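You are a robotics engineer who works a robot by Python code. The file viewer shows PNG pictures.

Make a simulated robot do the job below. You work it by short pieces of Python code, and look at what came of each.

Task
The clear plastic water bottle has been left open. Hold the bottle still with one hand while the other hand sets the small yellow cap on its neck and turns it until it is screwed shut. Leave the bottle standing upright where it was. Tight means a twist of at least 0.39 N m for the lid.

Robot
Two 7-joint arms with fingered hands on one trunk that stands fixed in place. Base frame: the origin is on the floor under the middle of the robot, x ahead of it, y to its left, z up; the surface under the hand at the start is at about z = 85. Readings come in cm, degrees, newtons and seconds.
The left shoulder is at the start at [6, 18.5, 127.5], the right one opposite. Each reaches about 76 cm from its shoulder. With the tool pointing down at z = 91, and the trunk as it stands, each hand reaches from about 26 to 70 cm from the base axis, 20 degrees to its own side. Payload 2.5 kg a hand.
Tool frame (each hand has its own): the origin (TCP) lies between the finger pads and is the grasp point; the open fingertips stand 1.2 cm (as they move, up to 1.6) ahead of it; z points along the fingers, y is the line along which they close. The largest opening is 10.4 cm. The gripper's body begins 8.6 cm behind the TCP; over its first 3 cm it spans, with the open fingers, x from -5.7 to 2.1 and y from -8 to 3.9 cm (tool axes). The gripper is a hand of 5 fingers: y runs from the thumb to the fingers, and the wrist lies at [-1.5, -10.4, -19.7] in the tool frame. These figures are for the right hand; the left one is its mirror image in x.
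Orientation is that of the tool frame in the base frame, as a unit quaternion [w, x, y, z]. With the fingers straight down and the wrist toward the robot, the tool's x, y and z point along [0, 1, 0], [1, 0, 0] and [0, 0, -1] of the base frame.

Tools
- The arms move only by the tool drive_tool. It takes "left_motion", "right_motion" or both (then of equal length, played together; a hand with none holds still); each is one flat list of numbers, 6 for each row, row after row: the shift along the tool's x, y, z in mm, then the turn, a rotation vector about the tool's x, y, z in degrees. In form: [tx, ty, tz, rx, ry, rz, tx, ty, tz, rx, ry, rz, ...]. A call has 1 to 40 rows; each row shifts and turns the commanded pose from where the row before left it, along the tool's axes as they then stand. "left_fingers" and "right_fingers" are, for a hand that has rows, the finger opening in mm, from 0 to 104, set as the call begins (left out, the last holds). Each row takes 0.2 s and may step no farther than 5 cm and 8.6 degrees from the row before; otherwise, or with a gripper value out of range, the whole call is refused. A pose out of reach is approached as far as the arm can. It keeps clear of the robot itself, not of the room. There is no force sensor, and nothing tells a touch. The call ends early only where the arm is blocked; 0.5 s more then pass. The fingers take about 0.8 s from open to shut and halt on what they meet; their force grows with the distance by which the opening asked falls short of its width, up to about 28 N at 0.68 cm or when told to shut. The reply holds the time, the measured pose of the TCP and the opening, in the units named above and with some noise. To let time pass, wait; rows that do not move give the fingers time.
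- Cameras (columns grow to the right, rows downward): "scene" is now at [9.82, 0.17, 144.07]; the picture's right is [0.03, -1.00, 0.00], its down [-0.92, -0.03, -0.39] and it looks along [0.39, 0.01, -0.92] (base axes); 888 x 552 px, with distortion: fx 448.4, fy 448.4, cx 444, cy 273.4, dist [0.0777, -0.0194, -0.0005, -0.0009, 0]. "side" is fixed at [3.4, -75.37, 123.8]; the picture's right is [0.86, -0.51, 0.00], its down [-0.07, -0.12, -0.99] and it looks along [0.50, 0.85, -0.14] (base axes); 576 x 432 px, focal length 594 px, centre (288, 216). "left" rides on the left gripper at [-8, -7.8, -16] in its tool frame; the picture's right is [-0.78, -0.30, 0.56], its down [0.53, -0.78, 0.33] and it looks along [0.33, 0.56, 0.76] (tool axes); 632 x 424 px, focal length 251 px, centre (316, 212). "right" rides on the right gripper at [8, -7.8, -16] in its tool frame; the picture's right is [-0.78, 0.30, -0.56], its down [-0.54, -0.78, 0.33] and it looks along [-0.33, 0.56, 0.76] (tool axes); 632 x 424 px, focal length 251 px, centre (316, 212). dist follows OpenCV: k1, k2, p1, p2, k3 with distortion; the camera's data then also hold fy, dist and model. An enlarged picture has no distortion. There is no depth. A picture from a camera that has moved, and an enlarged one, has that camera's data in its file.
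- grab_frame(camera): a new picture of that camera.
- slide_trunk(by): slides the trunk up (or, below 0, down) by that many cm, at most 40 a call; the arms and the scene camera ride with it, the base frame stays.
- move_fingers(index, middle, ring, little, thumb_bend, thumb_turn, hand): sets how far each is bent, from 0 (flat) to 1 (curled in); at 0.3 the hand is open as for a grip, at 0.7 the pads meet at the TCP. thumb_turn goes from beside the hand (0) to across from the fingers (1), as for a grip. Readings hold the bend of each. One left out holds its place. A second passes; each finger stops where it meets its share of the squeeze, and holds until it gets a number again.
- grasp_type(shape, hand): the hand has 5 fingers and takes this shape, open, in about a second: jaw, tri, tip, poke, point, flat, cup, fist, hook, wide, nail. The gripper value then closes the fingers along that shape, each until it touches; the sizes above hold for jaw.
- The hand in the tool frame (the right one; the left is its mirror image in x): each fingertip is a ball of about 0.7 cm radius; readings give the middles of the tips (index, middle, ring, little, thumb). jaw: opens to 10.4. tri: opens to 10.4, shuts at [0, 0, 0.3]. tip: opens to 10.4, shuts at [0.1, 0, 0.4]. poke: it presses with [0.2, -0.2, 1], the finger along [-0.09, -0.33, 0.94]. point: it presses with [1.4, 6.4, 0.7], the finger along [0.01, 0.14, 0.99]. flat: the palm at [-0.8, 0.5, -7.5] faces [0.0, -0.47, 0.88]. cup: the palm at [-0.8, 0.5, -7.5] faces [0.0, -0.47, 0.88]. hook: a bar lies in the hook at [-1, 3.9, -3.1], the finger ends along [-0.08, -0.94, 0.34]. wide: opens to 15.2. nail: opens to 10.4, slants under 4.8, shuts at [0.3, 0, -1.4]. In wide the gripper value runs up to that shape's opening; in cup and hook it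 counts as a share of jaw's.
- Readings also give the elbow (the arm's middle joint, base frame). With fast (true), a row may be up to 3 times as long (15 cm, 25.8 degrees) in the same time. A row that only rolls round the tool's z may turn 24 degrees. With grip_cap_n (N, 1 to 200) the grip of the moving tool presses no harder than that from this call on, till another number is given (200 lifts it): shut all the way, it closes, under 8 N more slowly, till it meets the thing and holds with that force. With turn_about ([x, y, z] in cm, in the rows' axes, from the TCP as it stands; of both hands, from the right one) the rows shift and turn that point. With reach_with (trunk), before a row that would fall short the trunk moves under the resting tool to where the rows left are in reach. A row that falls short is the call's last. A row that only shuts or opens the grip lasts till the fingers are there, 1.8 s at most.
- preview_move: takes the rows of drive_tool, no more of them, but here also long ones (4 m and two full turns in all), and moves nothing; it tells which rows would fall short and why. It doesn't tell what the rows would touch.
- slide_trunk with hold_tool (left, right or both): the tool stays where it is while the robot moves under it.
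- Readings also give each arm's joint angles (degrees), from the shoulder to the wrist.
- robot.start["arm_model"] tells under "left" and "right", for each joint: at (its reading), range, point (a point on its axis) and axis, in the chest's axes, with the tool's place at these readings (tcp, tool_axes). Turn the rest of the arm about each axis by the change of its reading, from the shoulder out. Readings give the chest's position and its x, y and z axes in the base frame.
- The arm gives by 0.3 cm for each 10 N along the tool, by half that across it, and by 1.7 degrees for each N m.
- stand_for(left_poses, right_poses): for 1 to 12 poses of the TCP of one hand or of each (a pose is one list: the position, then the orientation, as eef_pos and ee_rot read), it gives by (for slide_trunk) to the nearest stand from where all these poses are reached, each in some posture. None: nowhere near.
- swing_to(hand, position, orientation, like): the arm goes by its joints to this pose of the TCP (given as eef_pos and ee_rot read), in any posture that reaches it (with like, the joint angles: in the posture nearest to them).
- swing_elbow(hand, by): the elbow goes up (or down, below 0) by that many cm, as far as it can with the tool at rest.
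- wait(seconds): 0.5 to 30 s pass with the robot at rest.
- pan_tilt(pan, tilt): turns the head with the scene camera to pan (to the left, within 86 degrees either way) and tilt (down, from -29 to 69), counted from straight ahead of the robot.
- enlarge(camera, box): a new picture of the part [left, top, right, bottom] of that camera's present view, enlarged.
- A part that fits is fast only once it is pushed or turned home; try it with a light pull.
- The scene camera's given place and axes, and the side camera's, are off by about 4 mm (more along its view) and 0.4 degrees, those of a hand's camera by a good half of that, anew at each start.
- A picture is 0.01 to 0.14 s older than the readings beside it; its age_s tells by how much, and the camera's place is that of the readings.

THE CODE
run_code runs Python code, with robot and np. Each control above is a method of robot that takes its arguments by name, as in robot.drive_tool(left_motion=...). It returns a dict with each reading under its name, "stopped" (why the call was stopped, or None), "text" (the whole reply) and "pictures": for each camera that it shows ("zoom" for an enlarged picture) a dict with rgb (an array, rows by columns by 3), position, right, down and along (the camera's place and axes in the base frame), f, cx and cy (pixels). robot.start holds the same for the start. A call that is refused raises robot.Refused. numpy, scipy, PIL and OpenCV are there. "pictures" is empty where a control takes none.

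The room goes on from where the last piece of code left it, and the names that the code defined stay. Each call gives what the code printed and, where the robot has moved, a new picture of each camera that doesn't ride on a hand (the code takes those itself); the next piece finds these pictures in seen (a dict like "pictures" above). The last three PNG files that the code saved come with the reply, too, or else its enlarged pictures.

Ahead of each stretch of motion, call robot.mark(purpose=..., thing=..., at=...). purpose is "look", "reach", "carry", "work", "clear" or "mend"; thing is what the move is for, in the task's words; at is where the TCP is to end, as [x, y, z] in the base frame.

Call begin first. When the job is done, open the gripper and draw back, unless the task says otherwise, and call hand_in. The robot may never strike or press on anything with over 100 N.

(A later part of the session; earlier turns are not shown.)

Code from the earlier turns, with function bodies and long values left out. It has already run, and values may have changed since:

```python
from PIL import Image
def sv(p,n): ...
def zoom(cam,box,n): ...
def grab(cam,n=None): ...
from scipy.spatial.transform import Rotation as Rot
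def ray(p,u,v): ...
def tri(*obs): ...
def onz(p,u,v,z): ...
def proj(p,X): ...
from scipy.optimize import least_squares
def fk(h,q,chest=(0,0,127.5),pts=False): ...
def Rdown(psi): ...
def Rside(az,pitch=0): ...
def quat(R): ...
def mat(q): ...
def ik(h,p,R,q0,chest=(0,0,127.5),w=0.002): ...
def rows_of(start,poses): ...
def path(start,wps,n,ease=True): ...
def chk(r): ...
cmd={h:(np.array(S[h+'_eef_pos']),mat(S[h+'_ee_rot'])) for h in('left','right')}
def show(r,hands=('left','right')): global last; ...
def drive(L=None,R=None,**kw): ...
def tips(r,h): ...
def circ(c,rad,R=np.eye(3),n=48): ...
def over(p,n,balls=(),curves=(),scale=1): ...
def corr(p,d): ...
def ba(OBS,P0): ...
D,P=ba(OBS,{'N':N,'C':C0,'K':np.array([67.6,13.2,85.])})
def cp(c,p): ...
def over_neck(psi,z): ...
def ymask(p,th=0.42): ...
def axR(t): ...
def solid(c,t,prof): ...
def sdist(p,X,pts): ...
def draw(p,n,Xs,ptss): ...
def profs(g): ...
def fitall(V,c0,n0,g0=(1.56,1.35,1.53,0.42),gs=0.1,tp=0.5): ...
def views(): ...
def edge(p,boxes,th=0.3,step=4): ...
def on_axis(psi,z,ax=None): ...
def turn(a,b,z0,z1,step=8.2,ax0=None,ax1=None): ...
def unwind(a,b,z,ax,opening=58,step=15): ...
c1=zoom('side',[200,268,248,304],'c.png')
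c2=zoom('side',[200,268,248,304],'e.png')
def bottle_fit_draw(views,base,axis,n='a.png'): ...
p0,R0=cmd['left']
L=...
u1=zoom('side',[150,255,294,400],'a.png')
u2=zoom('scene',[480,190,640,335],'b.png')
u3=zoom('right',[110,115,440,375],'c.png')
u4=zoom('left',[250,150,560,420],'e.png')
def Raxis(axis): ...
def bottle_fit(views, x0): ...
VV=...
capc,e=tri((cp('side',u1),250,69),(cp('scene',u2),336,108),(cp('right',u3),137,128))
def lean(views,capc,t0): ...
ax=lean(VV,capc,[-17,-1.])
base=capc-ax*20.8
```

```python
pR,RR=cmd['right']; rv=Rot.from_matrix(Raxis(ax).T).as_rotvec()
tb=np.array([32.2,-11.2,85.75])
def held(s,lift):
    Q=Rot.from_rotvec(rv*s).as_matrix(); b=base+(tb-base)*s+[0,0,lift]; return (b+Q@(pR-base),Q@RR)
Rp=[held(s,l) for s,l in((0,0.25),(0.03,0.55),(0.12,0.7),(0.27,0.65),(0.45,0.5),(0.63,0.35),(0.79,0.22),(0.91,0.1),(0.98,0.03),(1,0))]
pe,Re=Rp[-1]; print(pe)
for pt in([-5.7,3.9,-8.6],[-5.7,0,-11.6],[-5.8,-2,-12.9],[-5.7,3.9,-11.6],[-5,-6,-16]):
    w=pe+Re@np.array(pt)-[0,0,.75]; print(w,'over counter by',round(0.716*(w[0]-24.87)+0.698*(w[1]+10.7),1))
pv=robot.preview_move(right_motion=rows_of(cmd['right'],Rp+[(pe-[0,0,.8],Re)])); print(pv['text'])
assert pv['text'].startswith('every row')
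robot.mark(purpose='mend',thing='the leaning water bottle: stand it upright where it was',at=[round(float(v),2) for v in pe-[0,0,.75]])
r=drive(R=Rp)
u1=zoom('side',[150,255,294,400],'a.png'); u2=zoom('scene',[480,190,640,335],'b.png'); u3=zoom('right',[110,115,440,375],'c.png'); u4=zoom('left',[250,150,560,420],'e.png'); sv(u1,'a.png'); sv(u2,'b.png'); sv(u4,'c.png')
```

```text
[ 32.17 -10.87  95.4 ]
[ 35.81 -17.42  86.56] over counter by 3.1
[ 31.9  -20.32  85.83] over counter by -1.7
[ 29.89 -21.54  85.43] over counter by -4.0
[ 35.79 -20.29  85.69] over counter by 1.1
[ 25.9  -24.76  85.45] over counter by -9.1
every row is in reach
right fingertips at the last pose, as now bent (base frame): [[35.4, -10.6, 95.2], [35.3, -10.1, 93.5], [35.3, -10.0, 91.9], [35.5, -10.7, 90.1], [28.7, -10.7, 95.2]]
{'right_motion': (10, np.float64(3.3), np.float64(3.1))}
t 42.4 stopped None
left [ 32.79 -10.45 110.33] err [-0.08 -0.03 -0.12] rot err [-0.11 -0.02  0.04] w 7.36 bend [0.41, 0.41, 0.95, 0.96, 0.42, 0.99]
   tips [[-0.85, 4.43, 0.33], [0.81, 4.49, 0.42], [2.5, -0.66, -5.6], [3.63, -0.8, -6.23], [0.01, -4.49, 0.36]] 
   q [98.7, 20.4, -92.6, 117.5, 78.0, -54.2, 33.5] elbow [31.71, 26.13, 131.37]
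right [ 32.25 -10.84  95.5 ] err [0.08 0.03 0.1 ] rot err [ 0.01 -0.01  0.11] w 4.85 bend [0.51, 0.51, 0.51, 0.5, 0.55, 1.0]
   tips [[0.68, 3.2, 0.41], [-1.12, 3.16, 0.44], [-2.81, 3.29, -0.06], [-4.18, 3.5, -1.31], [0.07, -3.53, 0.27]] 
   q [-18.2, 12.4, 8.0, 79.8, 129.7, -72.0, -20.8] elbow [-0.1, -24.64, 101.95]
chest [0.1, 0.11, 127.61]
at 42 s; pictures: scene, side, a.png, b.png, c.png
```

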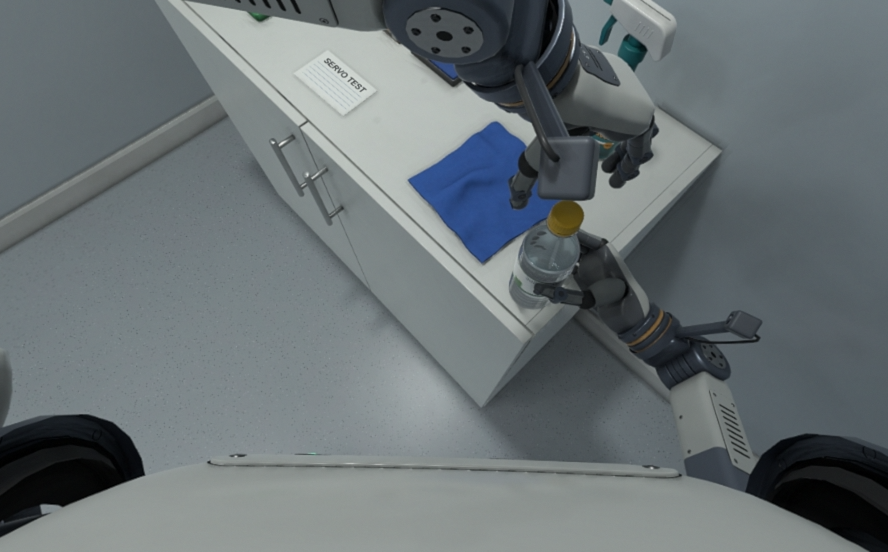

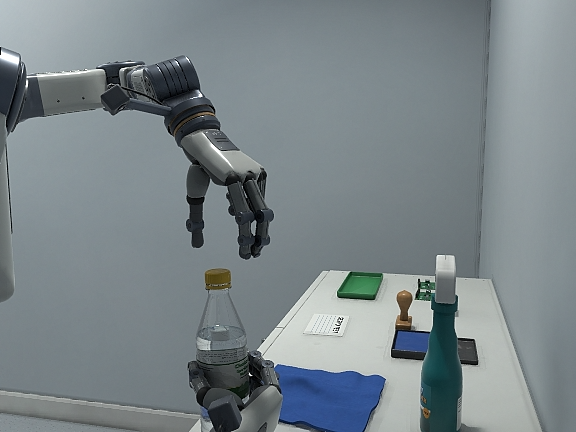

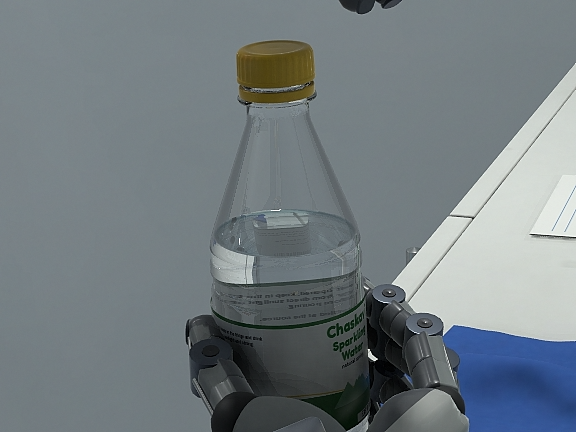

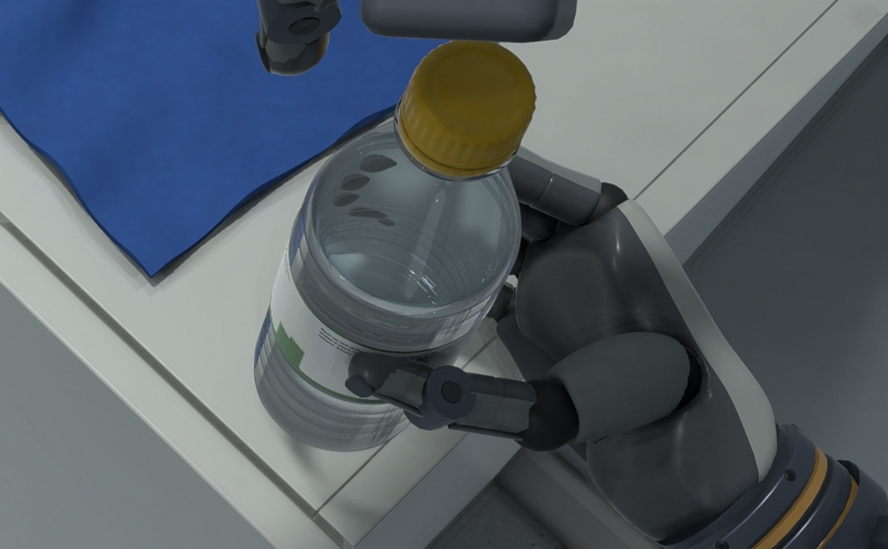

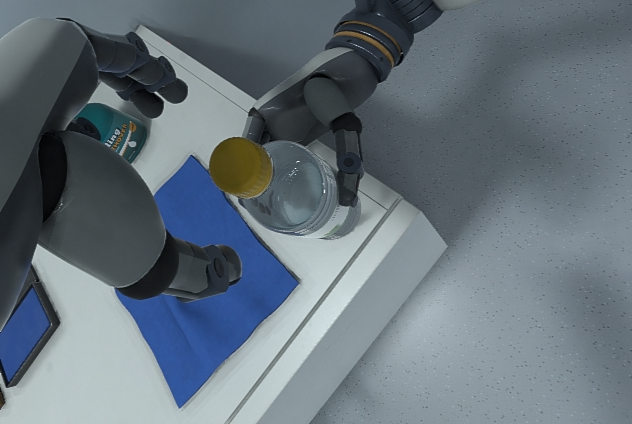

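```python
capc,e=tri((cp('side',u1),276,64),(cp('scene',u2),468,104),(cp('left',u4),241,167.5)); print('cap centre',capc,e)
VV=[('side',u1,0,[(211,265),(212,305),(363,262),(366,305),(370,370)]),
    ('scene',u2,0,[(291,230),(273,290),(256,355),(502,290),(476,330)])]
ax=lean(VV,capc,[0,-1.]); base=capc-ax*20.8; print(ax,base,np.degrees(np.arccos(ax[2])))
c4=zoom('side',[194,264,242,300],'e.png')
Image.fromarray(np.hstack([c2['rgb'],c4['rgb']])).save('c.png')
bottle_fit_draw([('side',u1),('scene',u2),('right',u3),('left',u4)],base,ax)
print('cap centre when standing',onz(cp('side',c2),278,170,105.75), tri((cp('side',c4),290,160),(cp('scene',u2),468,104))[0])
```

```text
cap centre [ 31.71 -11.07 106.31] [0.1  0.08 0.16]
[-1.42 -2.43] [-0.19 -0.11 -0.12 -0.1  -0.09  0.03 -0.03 -0.06 -0.06 -0.02]
[-0.04  0.02  1.  ] [ 32.59 -11.58  85.53] 2.814039470626338
cap centre when standing [ 32.17 -11.77 105.75] [ 31.84 -11.06 106.23]
at 42 s; pictures: e.png, c.png, a.png
```

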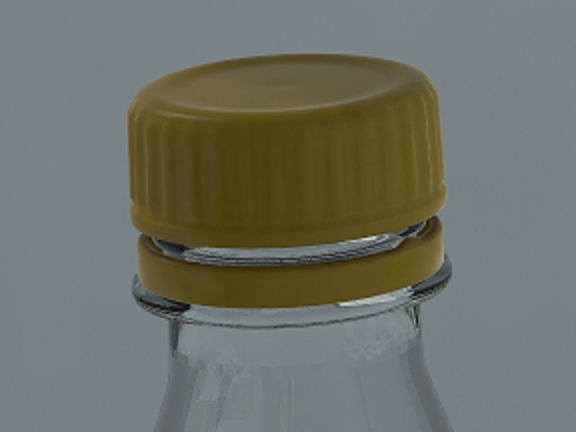

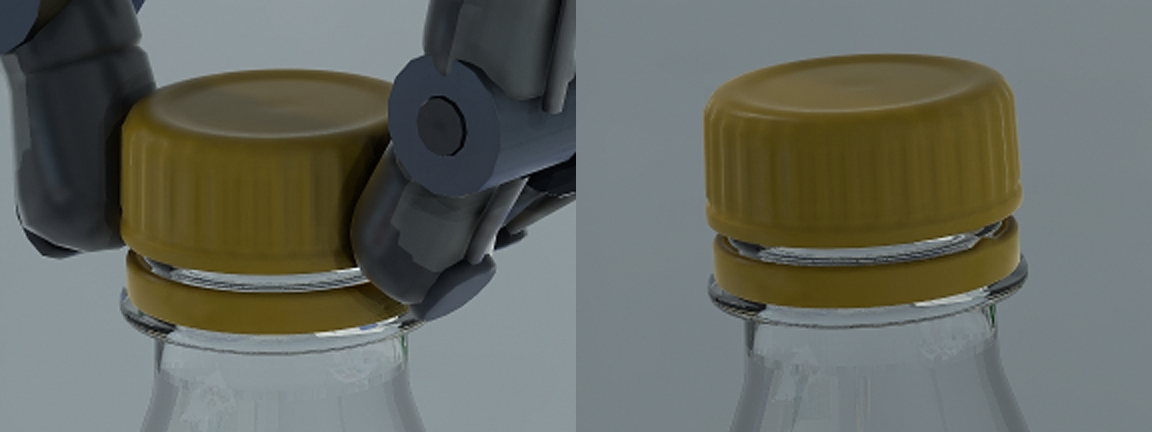

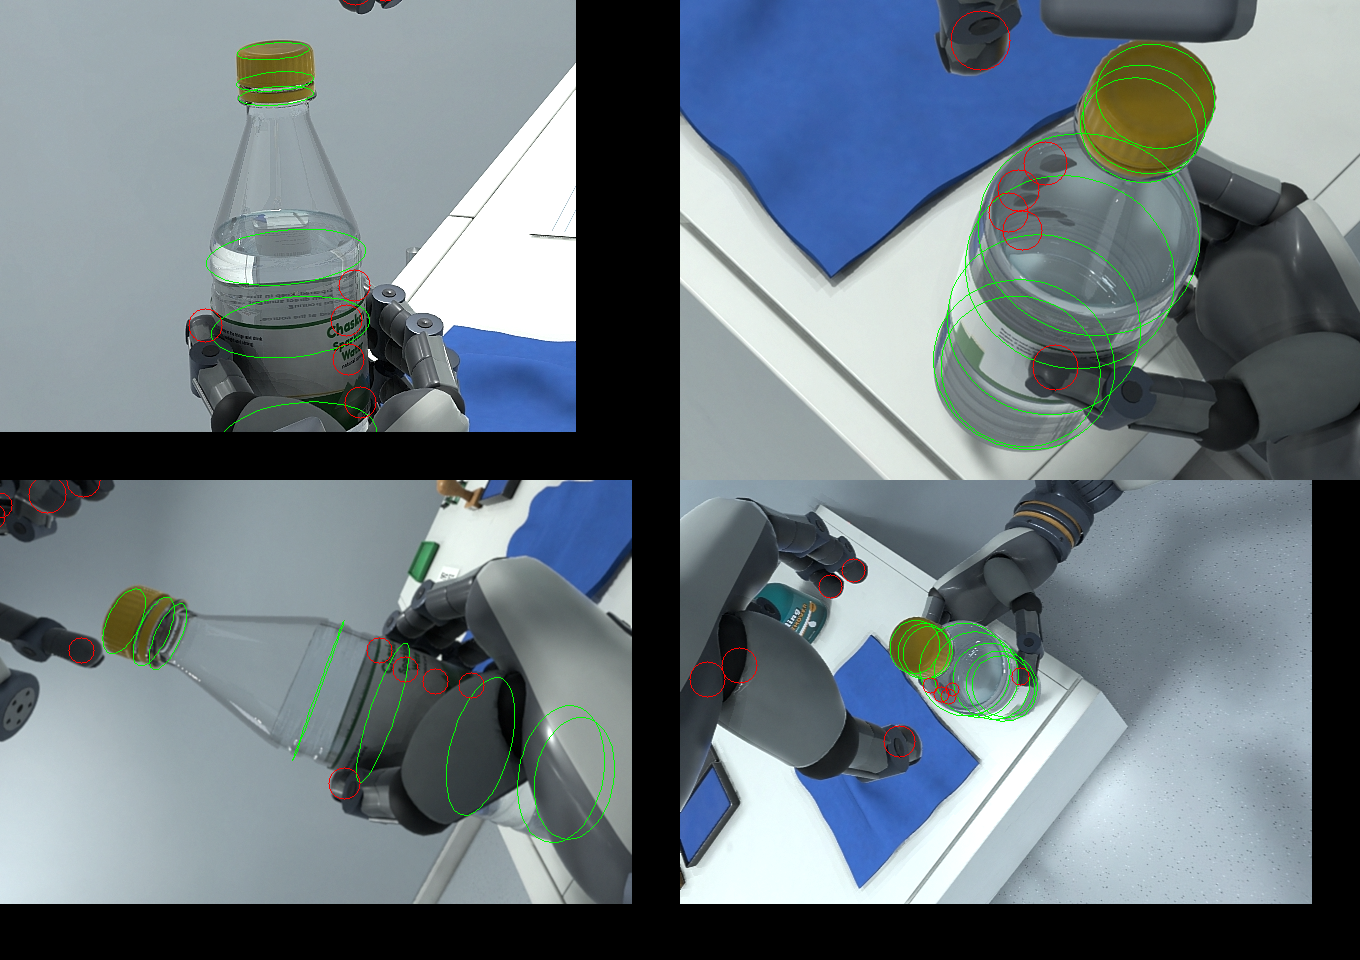

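```python
pR,RR=cmd['right']; rv=Rot.from_matrix(Raxis(ax).T).as_rotvec()
tb=np.array([32.25,-11.25,base[2]-0.7])
Rp=[held(s,l) for s,l in((0.25,0.17),(0.6,0.35),(0.9,0.4),(1,0.2),(1,0))]
robot.mark(purpose='mend',thing='the water bottle: set it down upright where it was',at=[round(float(v),2) for v in Rp[-1][0]])
r=drive(R=Rp)
u1=zoom('side',[150,255,294,400],'a.png'); u2=zoom('scene',[480,190,640,335],'b.png'); u4=zoom('left',[250,150,560,420],'e.png'); c5=zoom('side',[200,268,248,304],'e.png')
sv(u1,'a.png'); sv(u2,'b.png'); Image.fromarray(np.hstack([c2['rgb'],c5['rgb']])).save('c.png')
```

```text
{'right_motion': (5, np.float64(2.7), np.float64(1.0))}
t 43.6 stopped None
left [ 32.79 -10.45 110.33] err [-0.08 -0.03 -0.12] rot err [-0.11 -0.02  0.04] w 7.36 bend [0.41, 0.41, 0.95, 0.96, 0.42, 0.99]
   tips [[-0.85, 4.43, 0.33], [0.81, 4.49, 0.42], [2.5, -0.66, -5.6], [3.63, -0.8, -6.23], [0.01, -4.49, 0.36]] 
   q [98.7, 20.4, -92.6, 117.5, 78.0, -54.2, 33.5] elbow [31.71, 26.13, 131.37]
right [ 32.35 -10.82  94.89] err [ 0.1  -0.04  0.16] rot err [-0.07 -0.14 -0.09] w 4.86 bend [0.51, 0.51, 0.51, 0.5, 0.55, 1.0]
   tips [[0.68, 3.2, 0.41], [-1.12, 3.16, 0.44], [-2.81, 3.29, -0.06], [-4.31, 3.4, -1.22], [0.07, -3.53, 0.27]] 
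   q [-17.9, 12.0, 7.6, 78.3, 129.9, -71.9, -19.6] elbow [0.13, -24.27, 101.97]
chest [0.1, 0.11, 127.61]
at 44 s; pictures: scene, side, a.png, b.png, c.png
```

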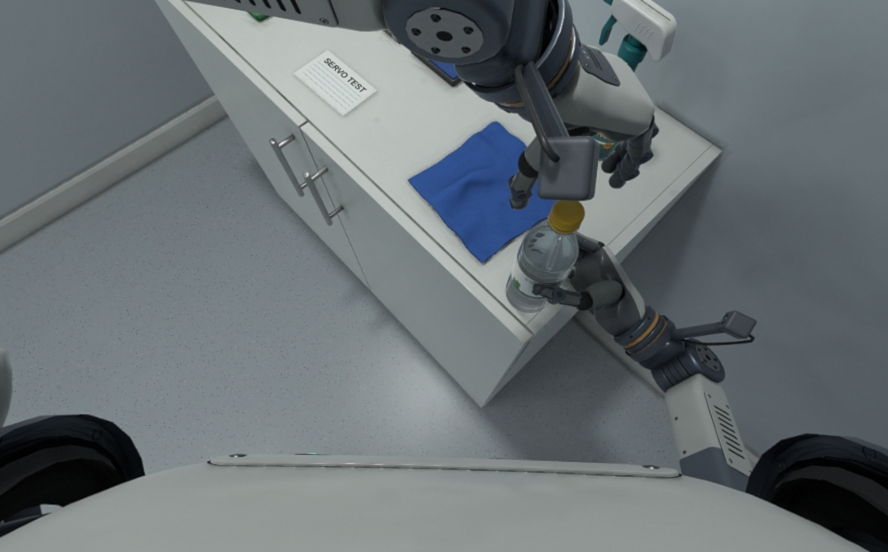

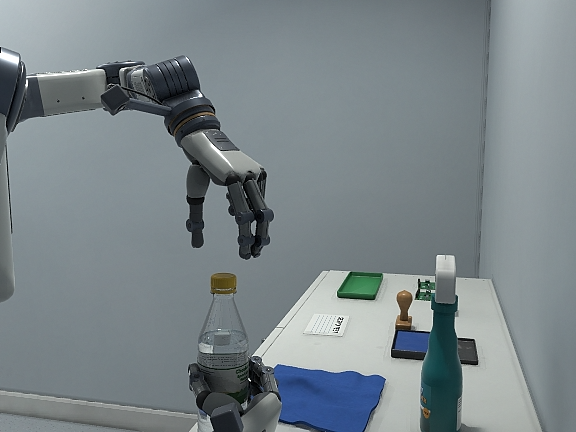

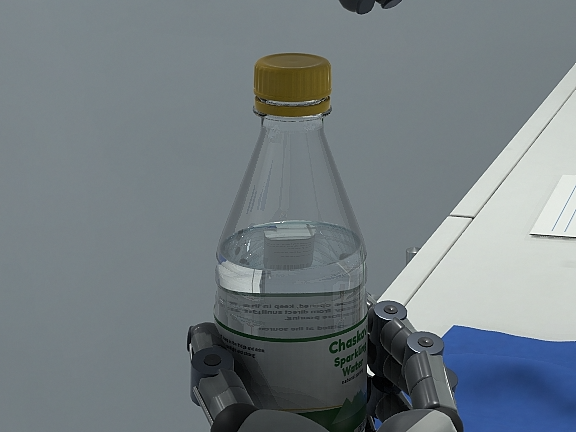

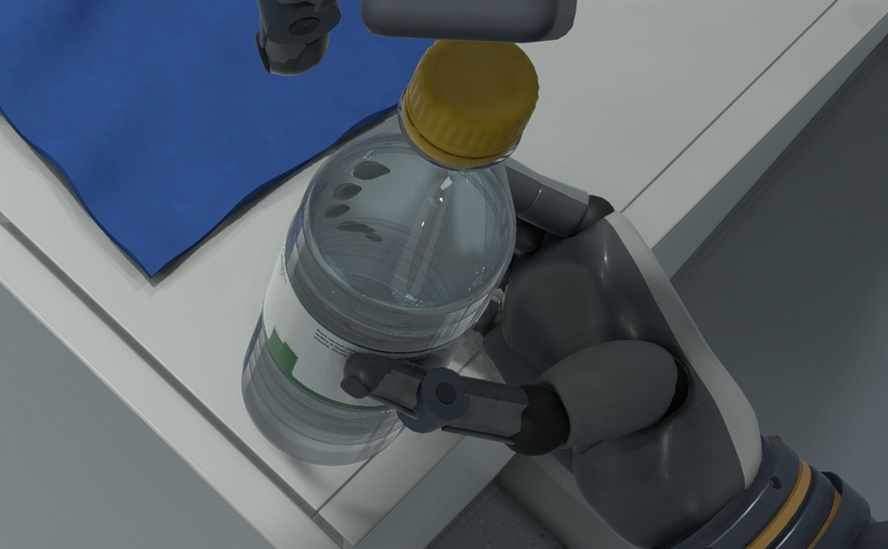

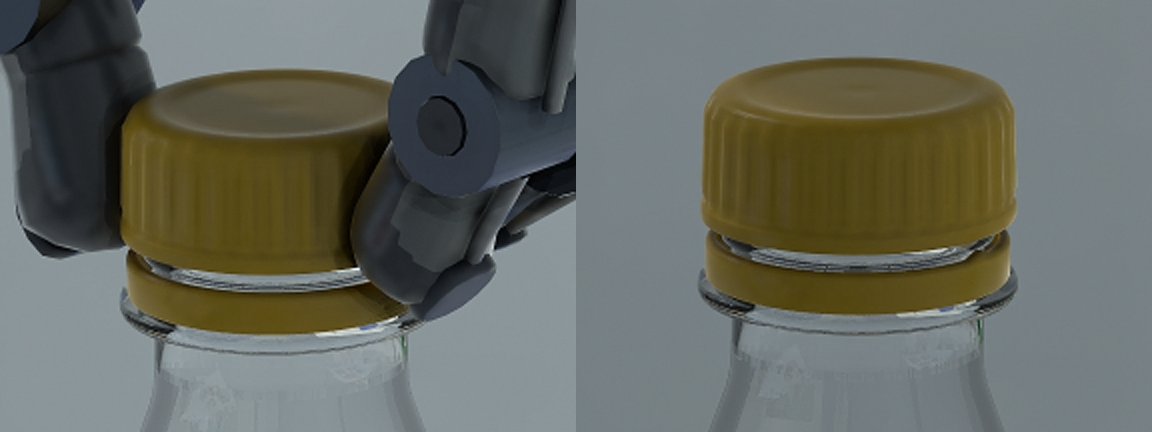

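```python
def gap(p,u0):
    im=np.asarray(p['rgb']).astype(float); y=((im[...,0]+im[...,1])/2-im[...,2])
    out=[]
    for du in(-40,-20,0,20,40):
        pr=y[:,u0+du-5:u0+du+6].mean(1); v=np.arange(len(pr))
        k=200+np.argmin(np.convolve(pr,np.ones(7)/7,'same')[200:300])
        def cross(a,b,lev):
            for i in range(a,b,1 if b>a else -1):
                j=i+(1 if b>a else -1)
                if (pr[i]-lev)*(pr[j]-lev)<=0: return i+(j-i)*(lev-pr[i])/(pr[j]-pr[i])
            return np.nan
        lo=pr[k-3:k+4].mean()
        e1=cross(k,k-30,(pr[k-22:k-15].mean()+lo)/2); e2=cross(k,k+30,(pr[k+16:k+24].mean()+lo)/2); e3=cross(k+30,k+70,(pr[k+35:k+43].mean()+lo)/2)
        out.append((e2-e1,e3-e1))
    return np.array(out)
for nm,p,u in(('c1',c1,280),('c2',c2,278),('c4',c4,292),('c5',c5,284)):
    g=gap(p,u); print(nm,g.mean(0),g.T)
for i in range(3): print(gap(zoom('side',[200,268,248,304],'e.png'),284).mean(0))
capc,e=tri((cp('side',u1),292.5,76),(cp('scene',u2),472,98)); print(capc,e)
w=zoom('left',[320,220,400,290],'a.png'); print(proj(cp('left',w),capc))
```

```text
c1 [18.67 60.97] [[18.59 18.82 18.95 18.43 18.57]
 [60.69 61.1  61.05 60.8  61.21]]
c2 [17.61 59.8 ] [[17.48 17.33 17.42 18.08 17.76]
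 [59.65 59.54 59.9  59.92 60.01]]
c4 [17.91 60.15] [[17.56 17.78 17.7  18.07 18.44]
 [59.56 60.05 60.29 60.33 60.53]]
c5 [17.5  59.74] [[17.57 17.24 17.3  17.6  17.79]
 [59.62 59.54 59.82 59.84 59.87]]
[17.5  59.73]
[17.51 59.72]
[17.52 59.72]
[ 32.35 -11.33 105.79] [0.07 0.07]
[[262.66 218.86]]
at 44 s; pictures: e.png, a.png
```

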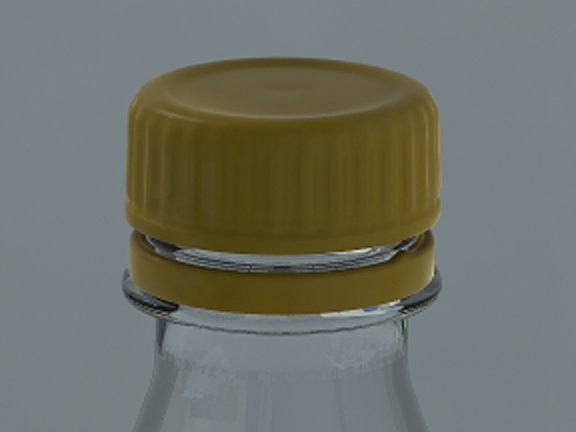

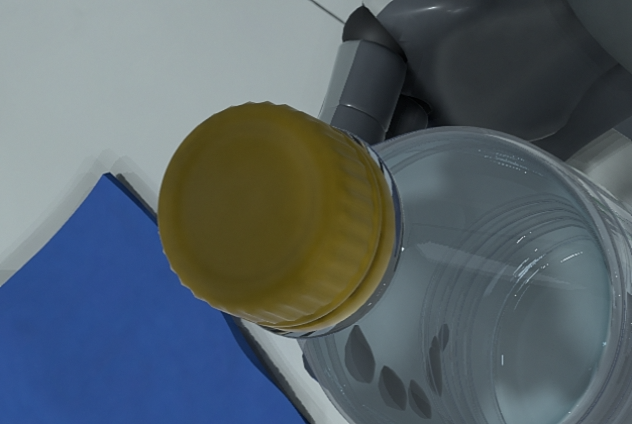

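```python
pL,RL=cmd['left']
Rp=path(cmd['right'],[(np.array([32.25,-16,95.8]),Rside(90,-14)),(np.array([32.0,-25,99.]),Rside(90,0))],9)
Lp=path(cmd['left'],[(np.array([34,-8,115.]),Rdown(-65)),(np.array([39,1,119.]),Rdown(-45))],9)
pv=robot.preview_move(left_motion=rows_of(cmd['left'],Lp),right_motion=rows_of(cmd['right'],Rp)); print(pv['text'])
assert pv['text'].startswith('every row')
robot.mark(purpose='clear',thing='the closed water bottle',at=[32.0,-25.0,99.0])
r=drive(R=[cmd['right']],right_fingers=104)
tr=np.array(r['right_fingertips']); assert r['right_gripper_width']>9.5
u1=zoom('side',[150,255,294,400],'a.png')
e_=edge(u1,[(0,0,576,90)],0.25); print('cap centre col',(e_[:,0].min()+e_[:,0].max())/2)
assert abs((e_[:,0].min()+e_[:,0].max())/2-291)<12
r=drive(Lp,Rp)
u1=zoom('side',[140,260,360,432],'a.png'); u2=zoom('scene',[470,190,650,330],'b.png'); c6=zoom('side',[200,268,248,304],'c.png')
print(gap(c6,280).mean(0))
```

```text
every row is in reach
left fingertips at the last pose, as now bent (base frame): [[41.5, -2.7, 118.5], [42.7, -1.6, 118.5], [40.2, 3.3, 124.5], [40.9, 4.1, 125.1], [35.8, 4.2, 118.6]]
right fingertips at the last pose, as now bent (base frame): [[35.2, -24.6, 99.7], [35.2, -24.6, 97.9], [35.3, -25.0, 96.2], [35.5, -26.2, 94.7], [28.4, -24.7, 99.0]]
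{'right_motion': (1, np.float64(0.0), np.float64(0.0))}
t 48.7 stopped None
left [ 32.77 -10.44 110.33] err [-0.1  -0.02 -0.12] rot err [-0.11 -0.02  0.04] w 7.36 bend [0.41, 0.41, 0.95, 0.96, 0.42, 0.99]
   tips [[-0.85, 4.43, 0.33], [0.81, 4.49, 0.42], [2.5, -0.66, -5.6], [3.63, -0.8, -6.23], [0.01, -4.49, 0.36]] 
   q [98.7, 20.4, -92.6, 117.5, 78.0, -54.2, 33.5] elbow [31.71, 26.13, 131.37]
right [ 32.19 -10.77  94.73] err [-0.06  0.01  0.  ] rot err [-0.18 -0.03 -0.07] w 9.88 bend [0.3, 0.3, 0.3, 0.31, 0.34, 0.97]
   tips [[0.55, 5.79, 0.39], [-1.1, 5.87, 0.44], [-2.8, 6.05, 0.01], [-4.3, 5.83, -1.88], [0.01, -5.97, 0.16]] 
   q [-17.9, 12.0, 7.6, 78.1, 129.8, -71.9, -19.7] elbow [0.13, -24.27, 101.97]
chest [0.08, 0.12, 127.61]
cap centre col 280.5
{'left_motion': (9, np.float64(24.0), np.float64(4.0)), 'right_motion': (9, np.float64(20.8), np.float64(3.0))}
t 51.0 stopped None
left [ 39.03   1.29 119.15] err [0.03 0.29 0.15] rot err [-0.06 -0.15 -0.23] w 7.36 bend [0.41, 0.41, 0.95, 0.96, 0.42, 0.99]
   tips [[-0.85, 4.43, 0.33], [0.81, 4.49, 0.42], [2.5, -0.66, -5.6], [3.63, -0.8, -6.23], [0.01, -4.49, 0.36]] 
   q [109.0, 41.0, -86.1, 119.4, 88.6, -67.0, 38.2] elbow [26.59, 34.94, 135.1]
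right [ 32.21 -24.67  99.07] err [0.21 0.33 0.07] rot err [-0. -0.  0.] w 9.88 bend [0.3, 0.3, 0.3, 0.31, 0.34, 0.97]
   tips [[0.55, 5.79, 0.39], [-1.1, 5.87, 0.44], [-2.8, 6.05, 0.01], [-4.3, 5.83, -1.88], [0.01, -5.97, 0.16]] 
   q [-21.1, 32.2, 21.4, 81.4, 131.8, -77.1, -16.0] elbow [-0.44, -33.43, 106.44]
chest [0.0, -0.03, 127.81]
[18.04 59.74]
at 51 s; pictures: scene, side, a.png, b.png, c.png
```

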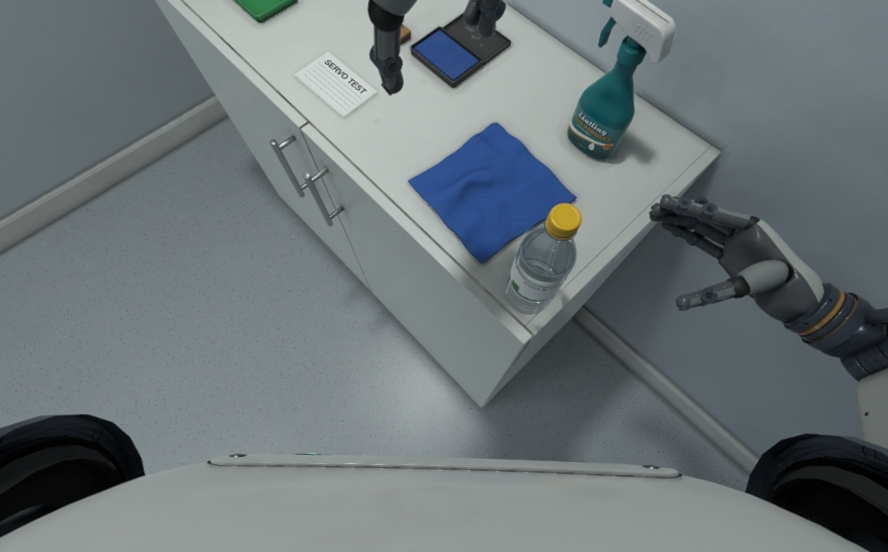

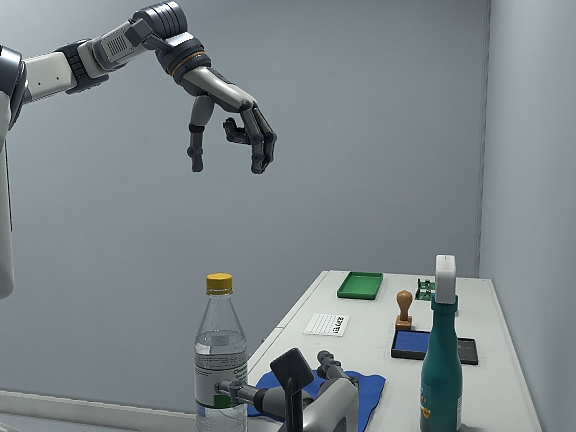

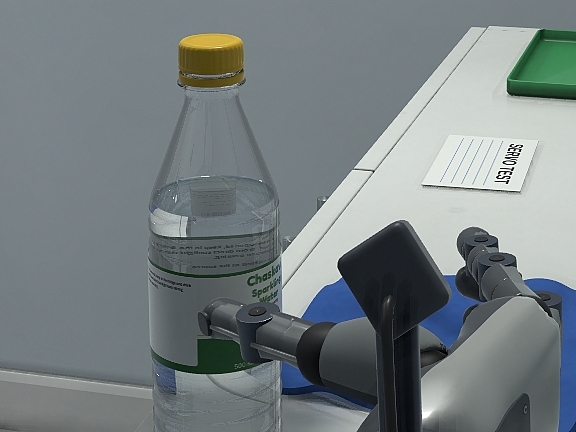

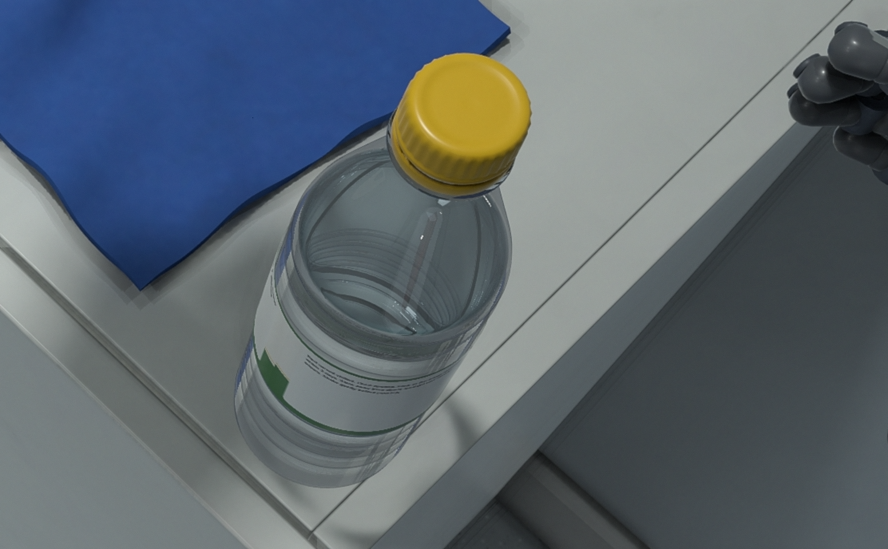

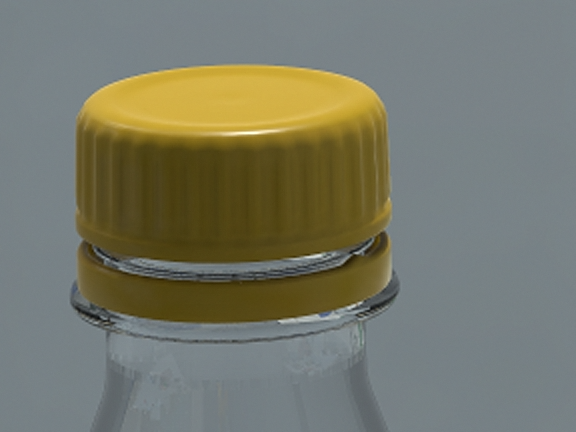

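Request:
hand_in()

```text
Handed in.
```

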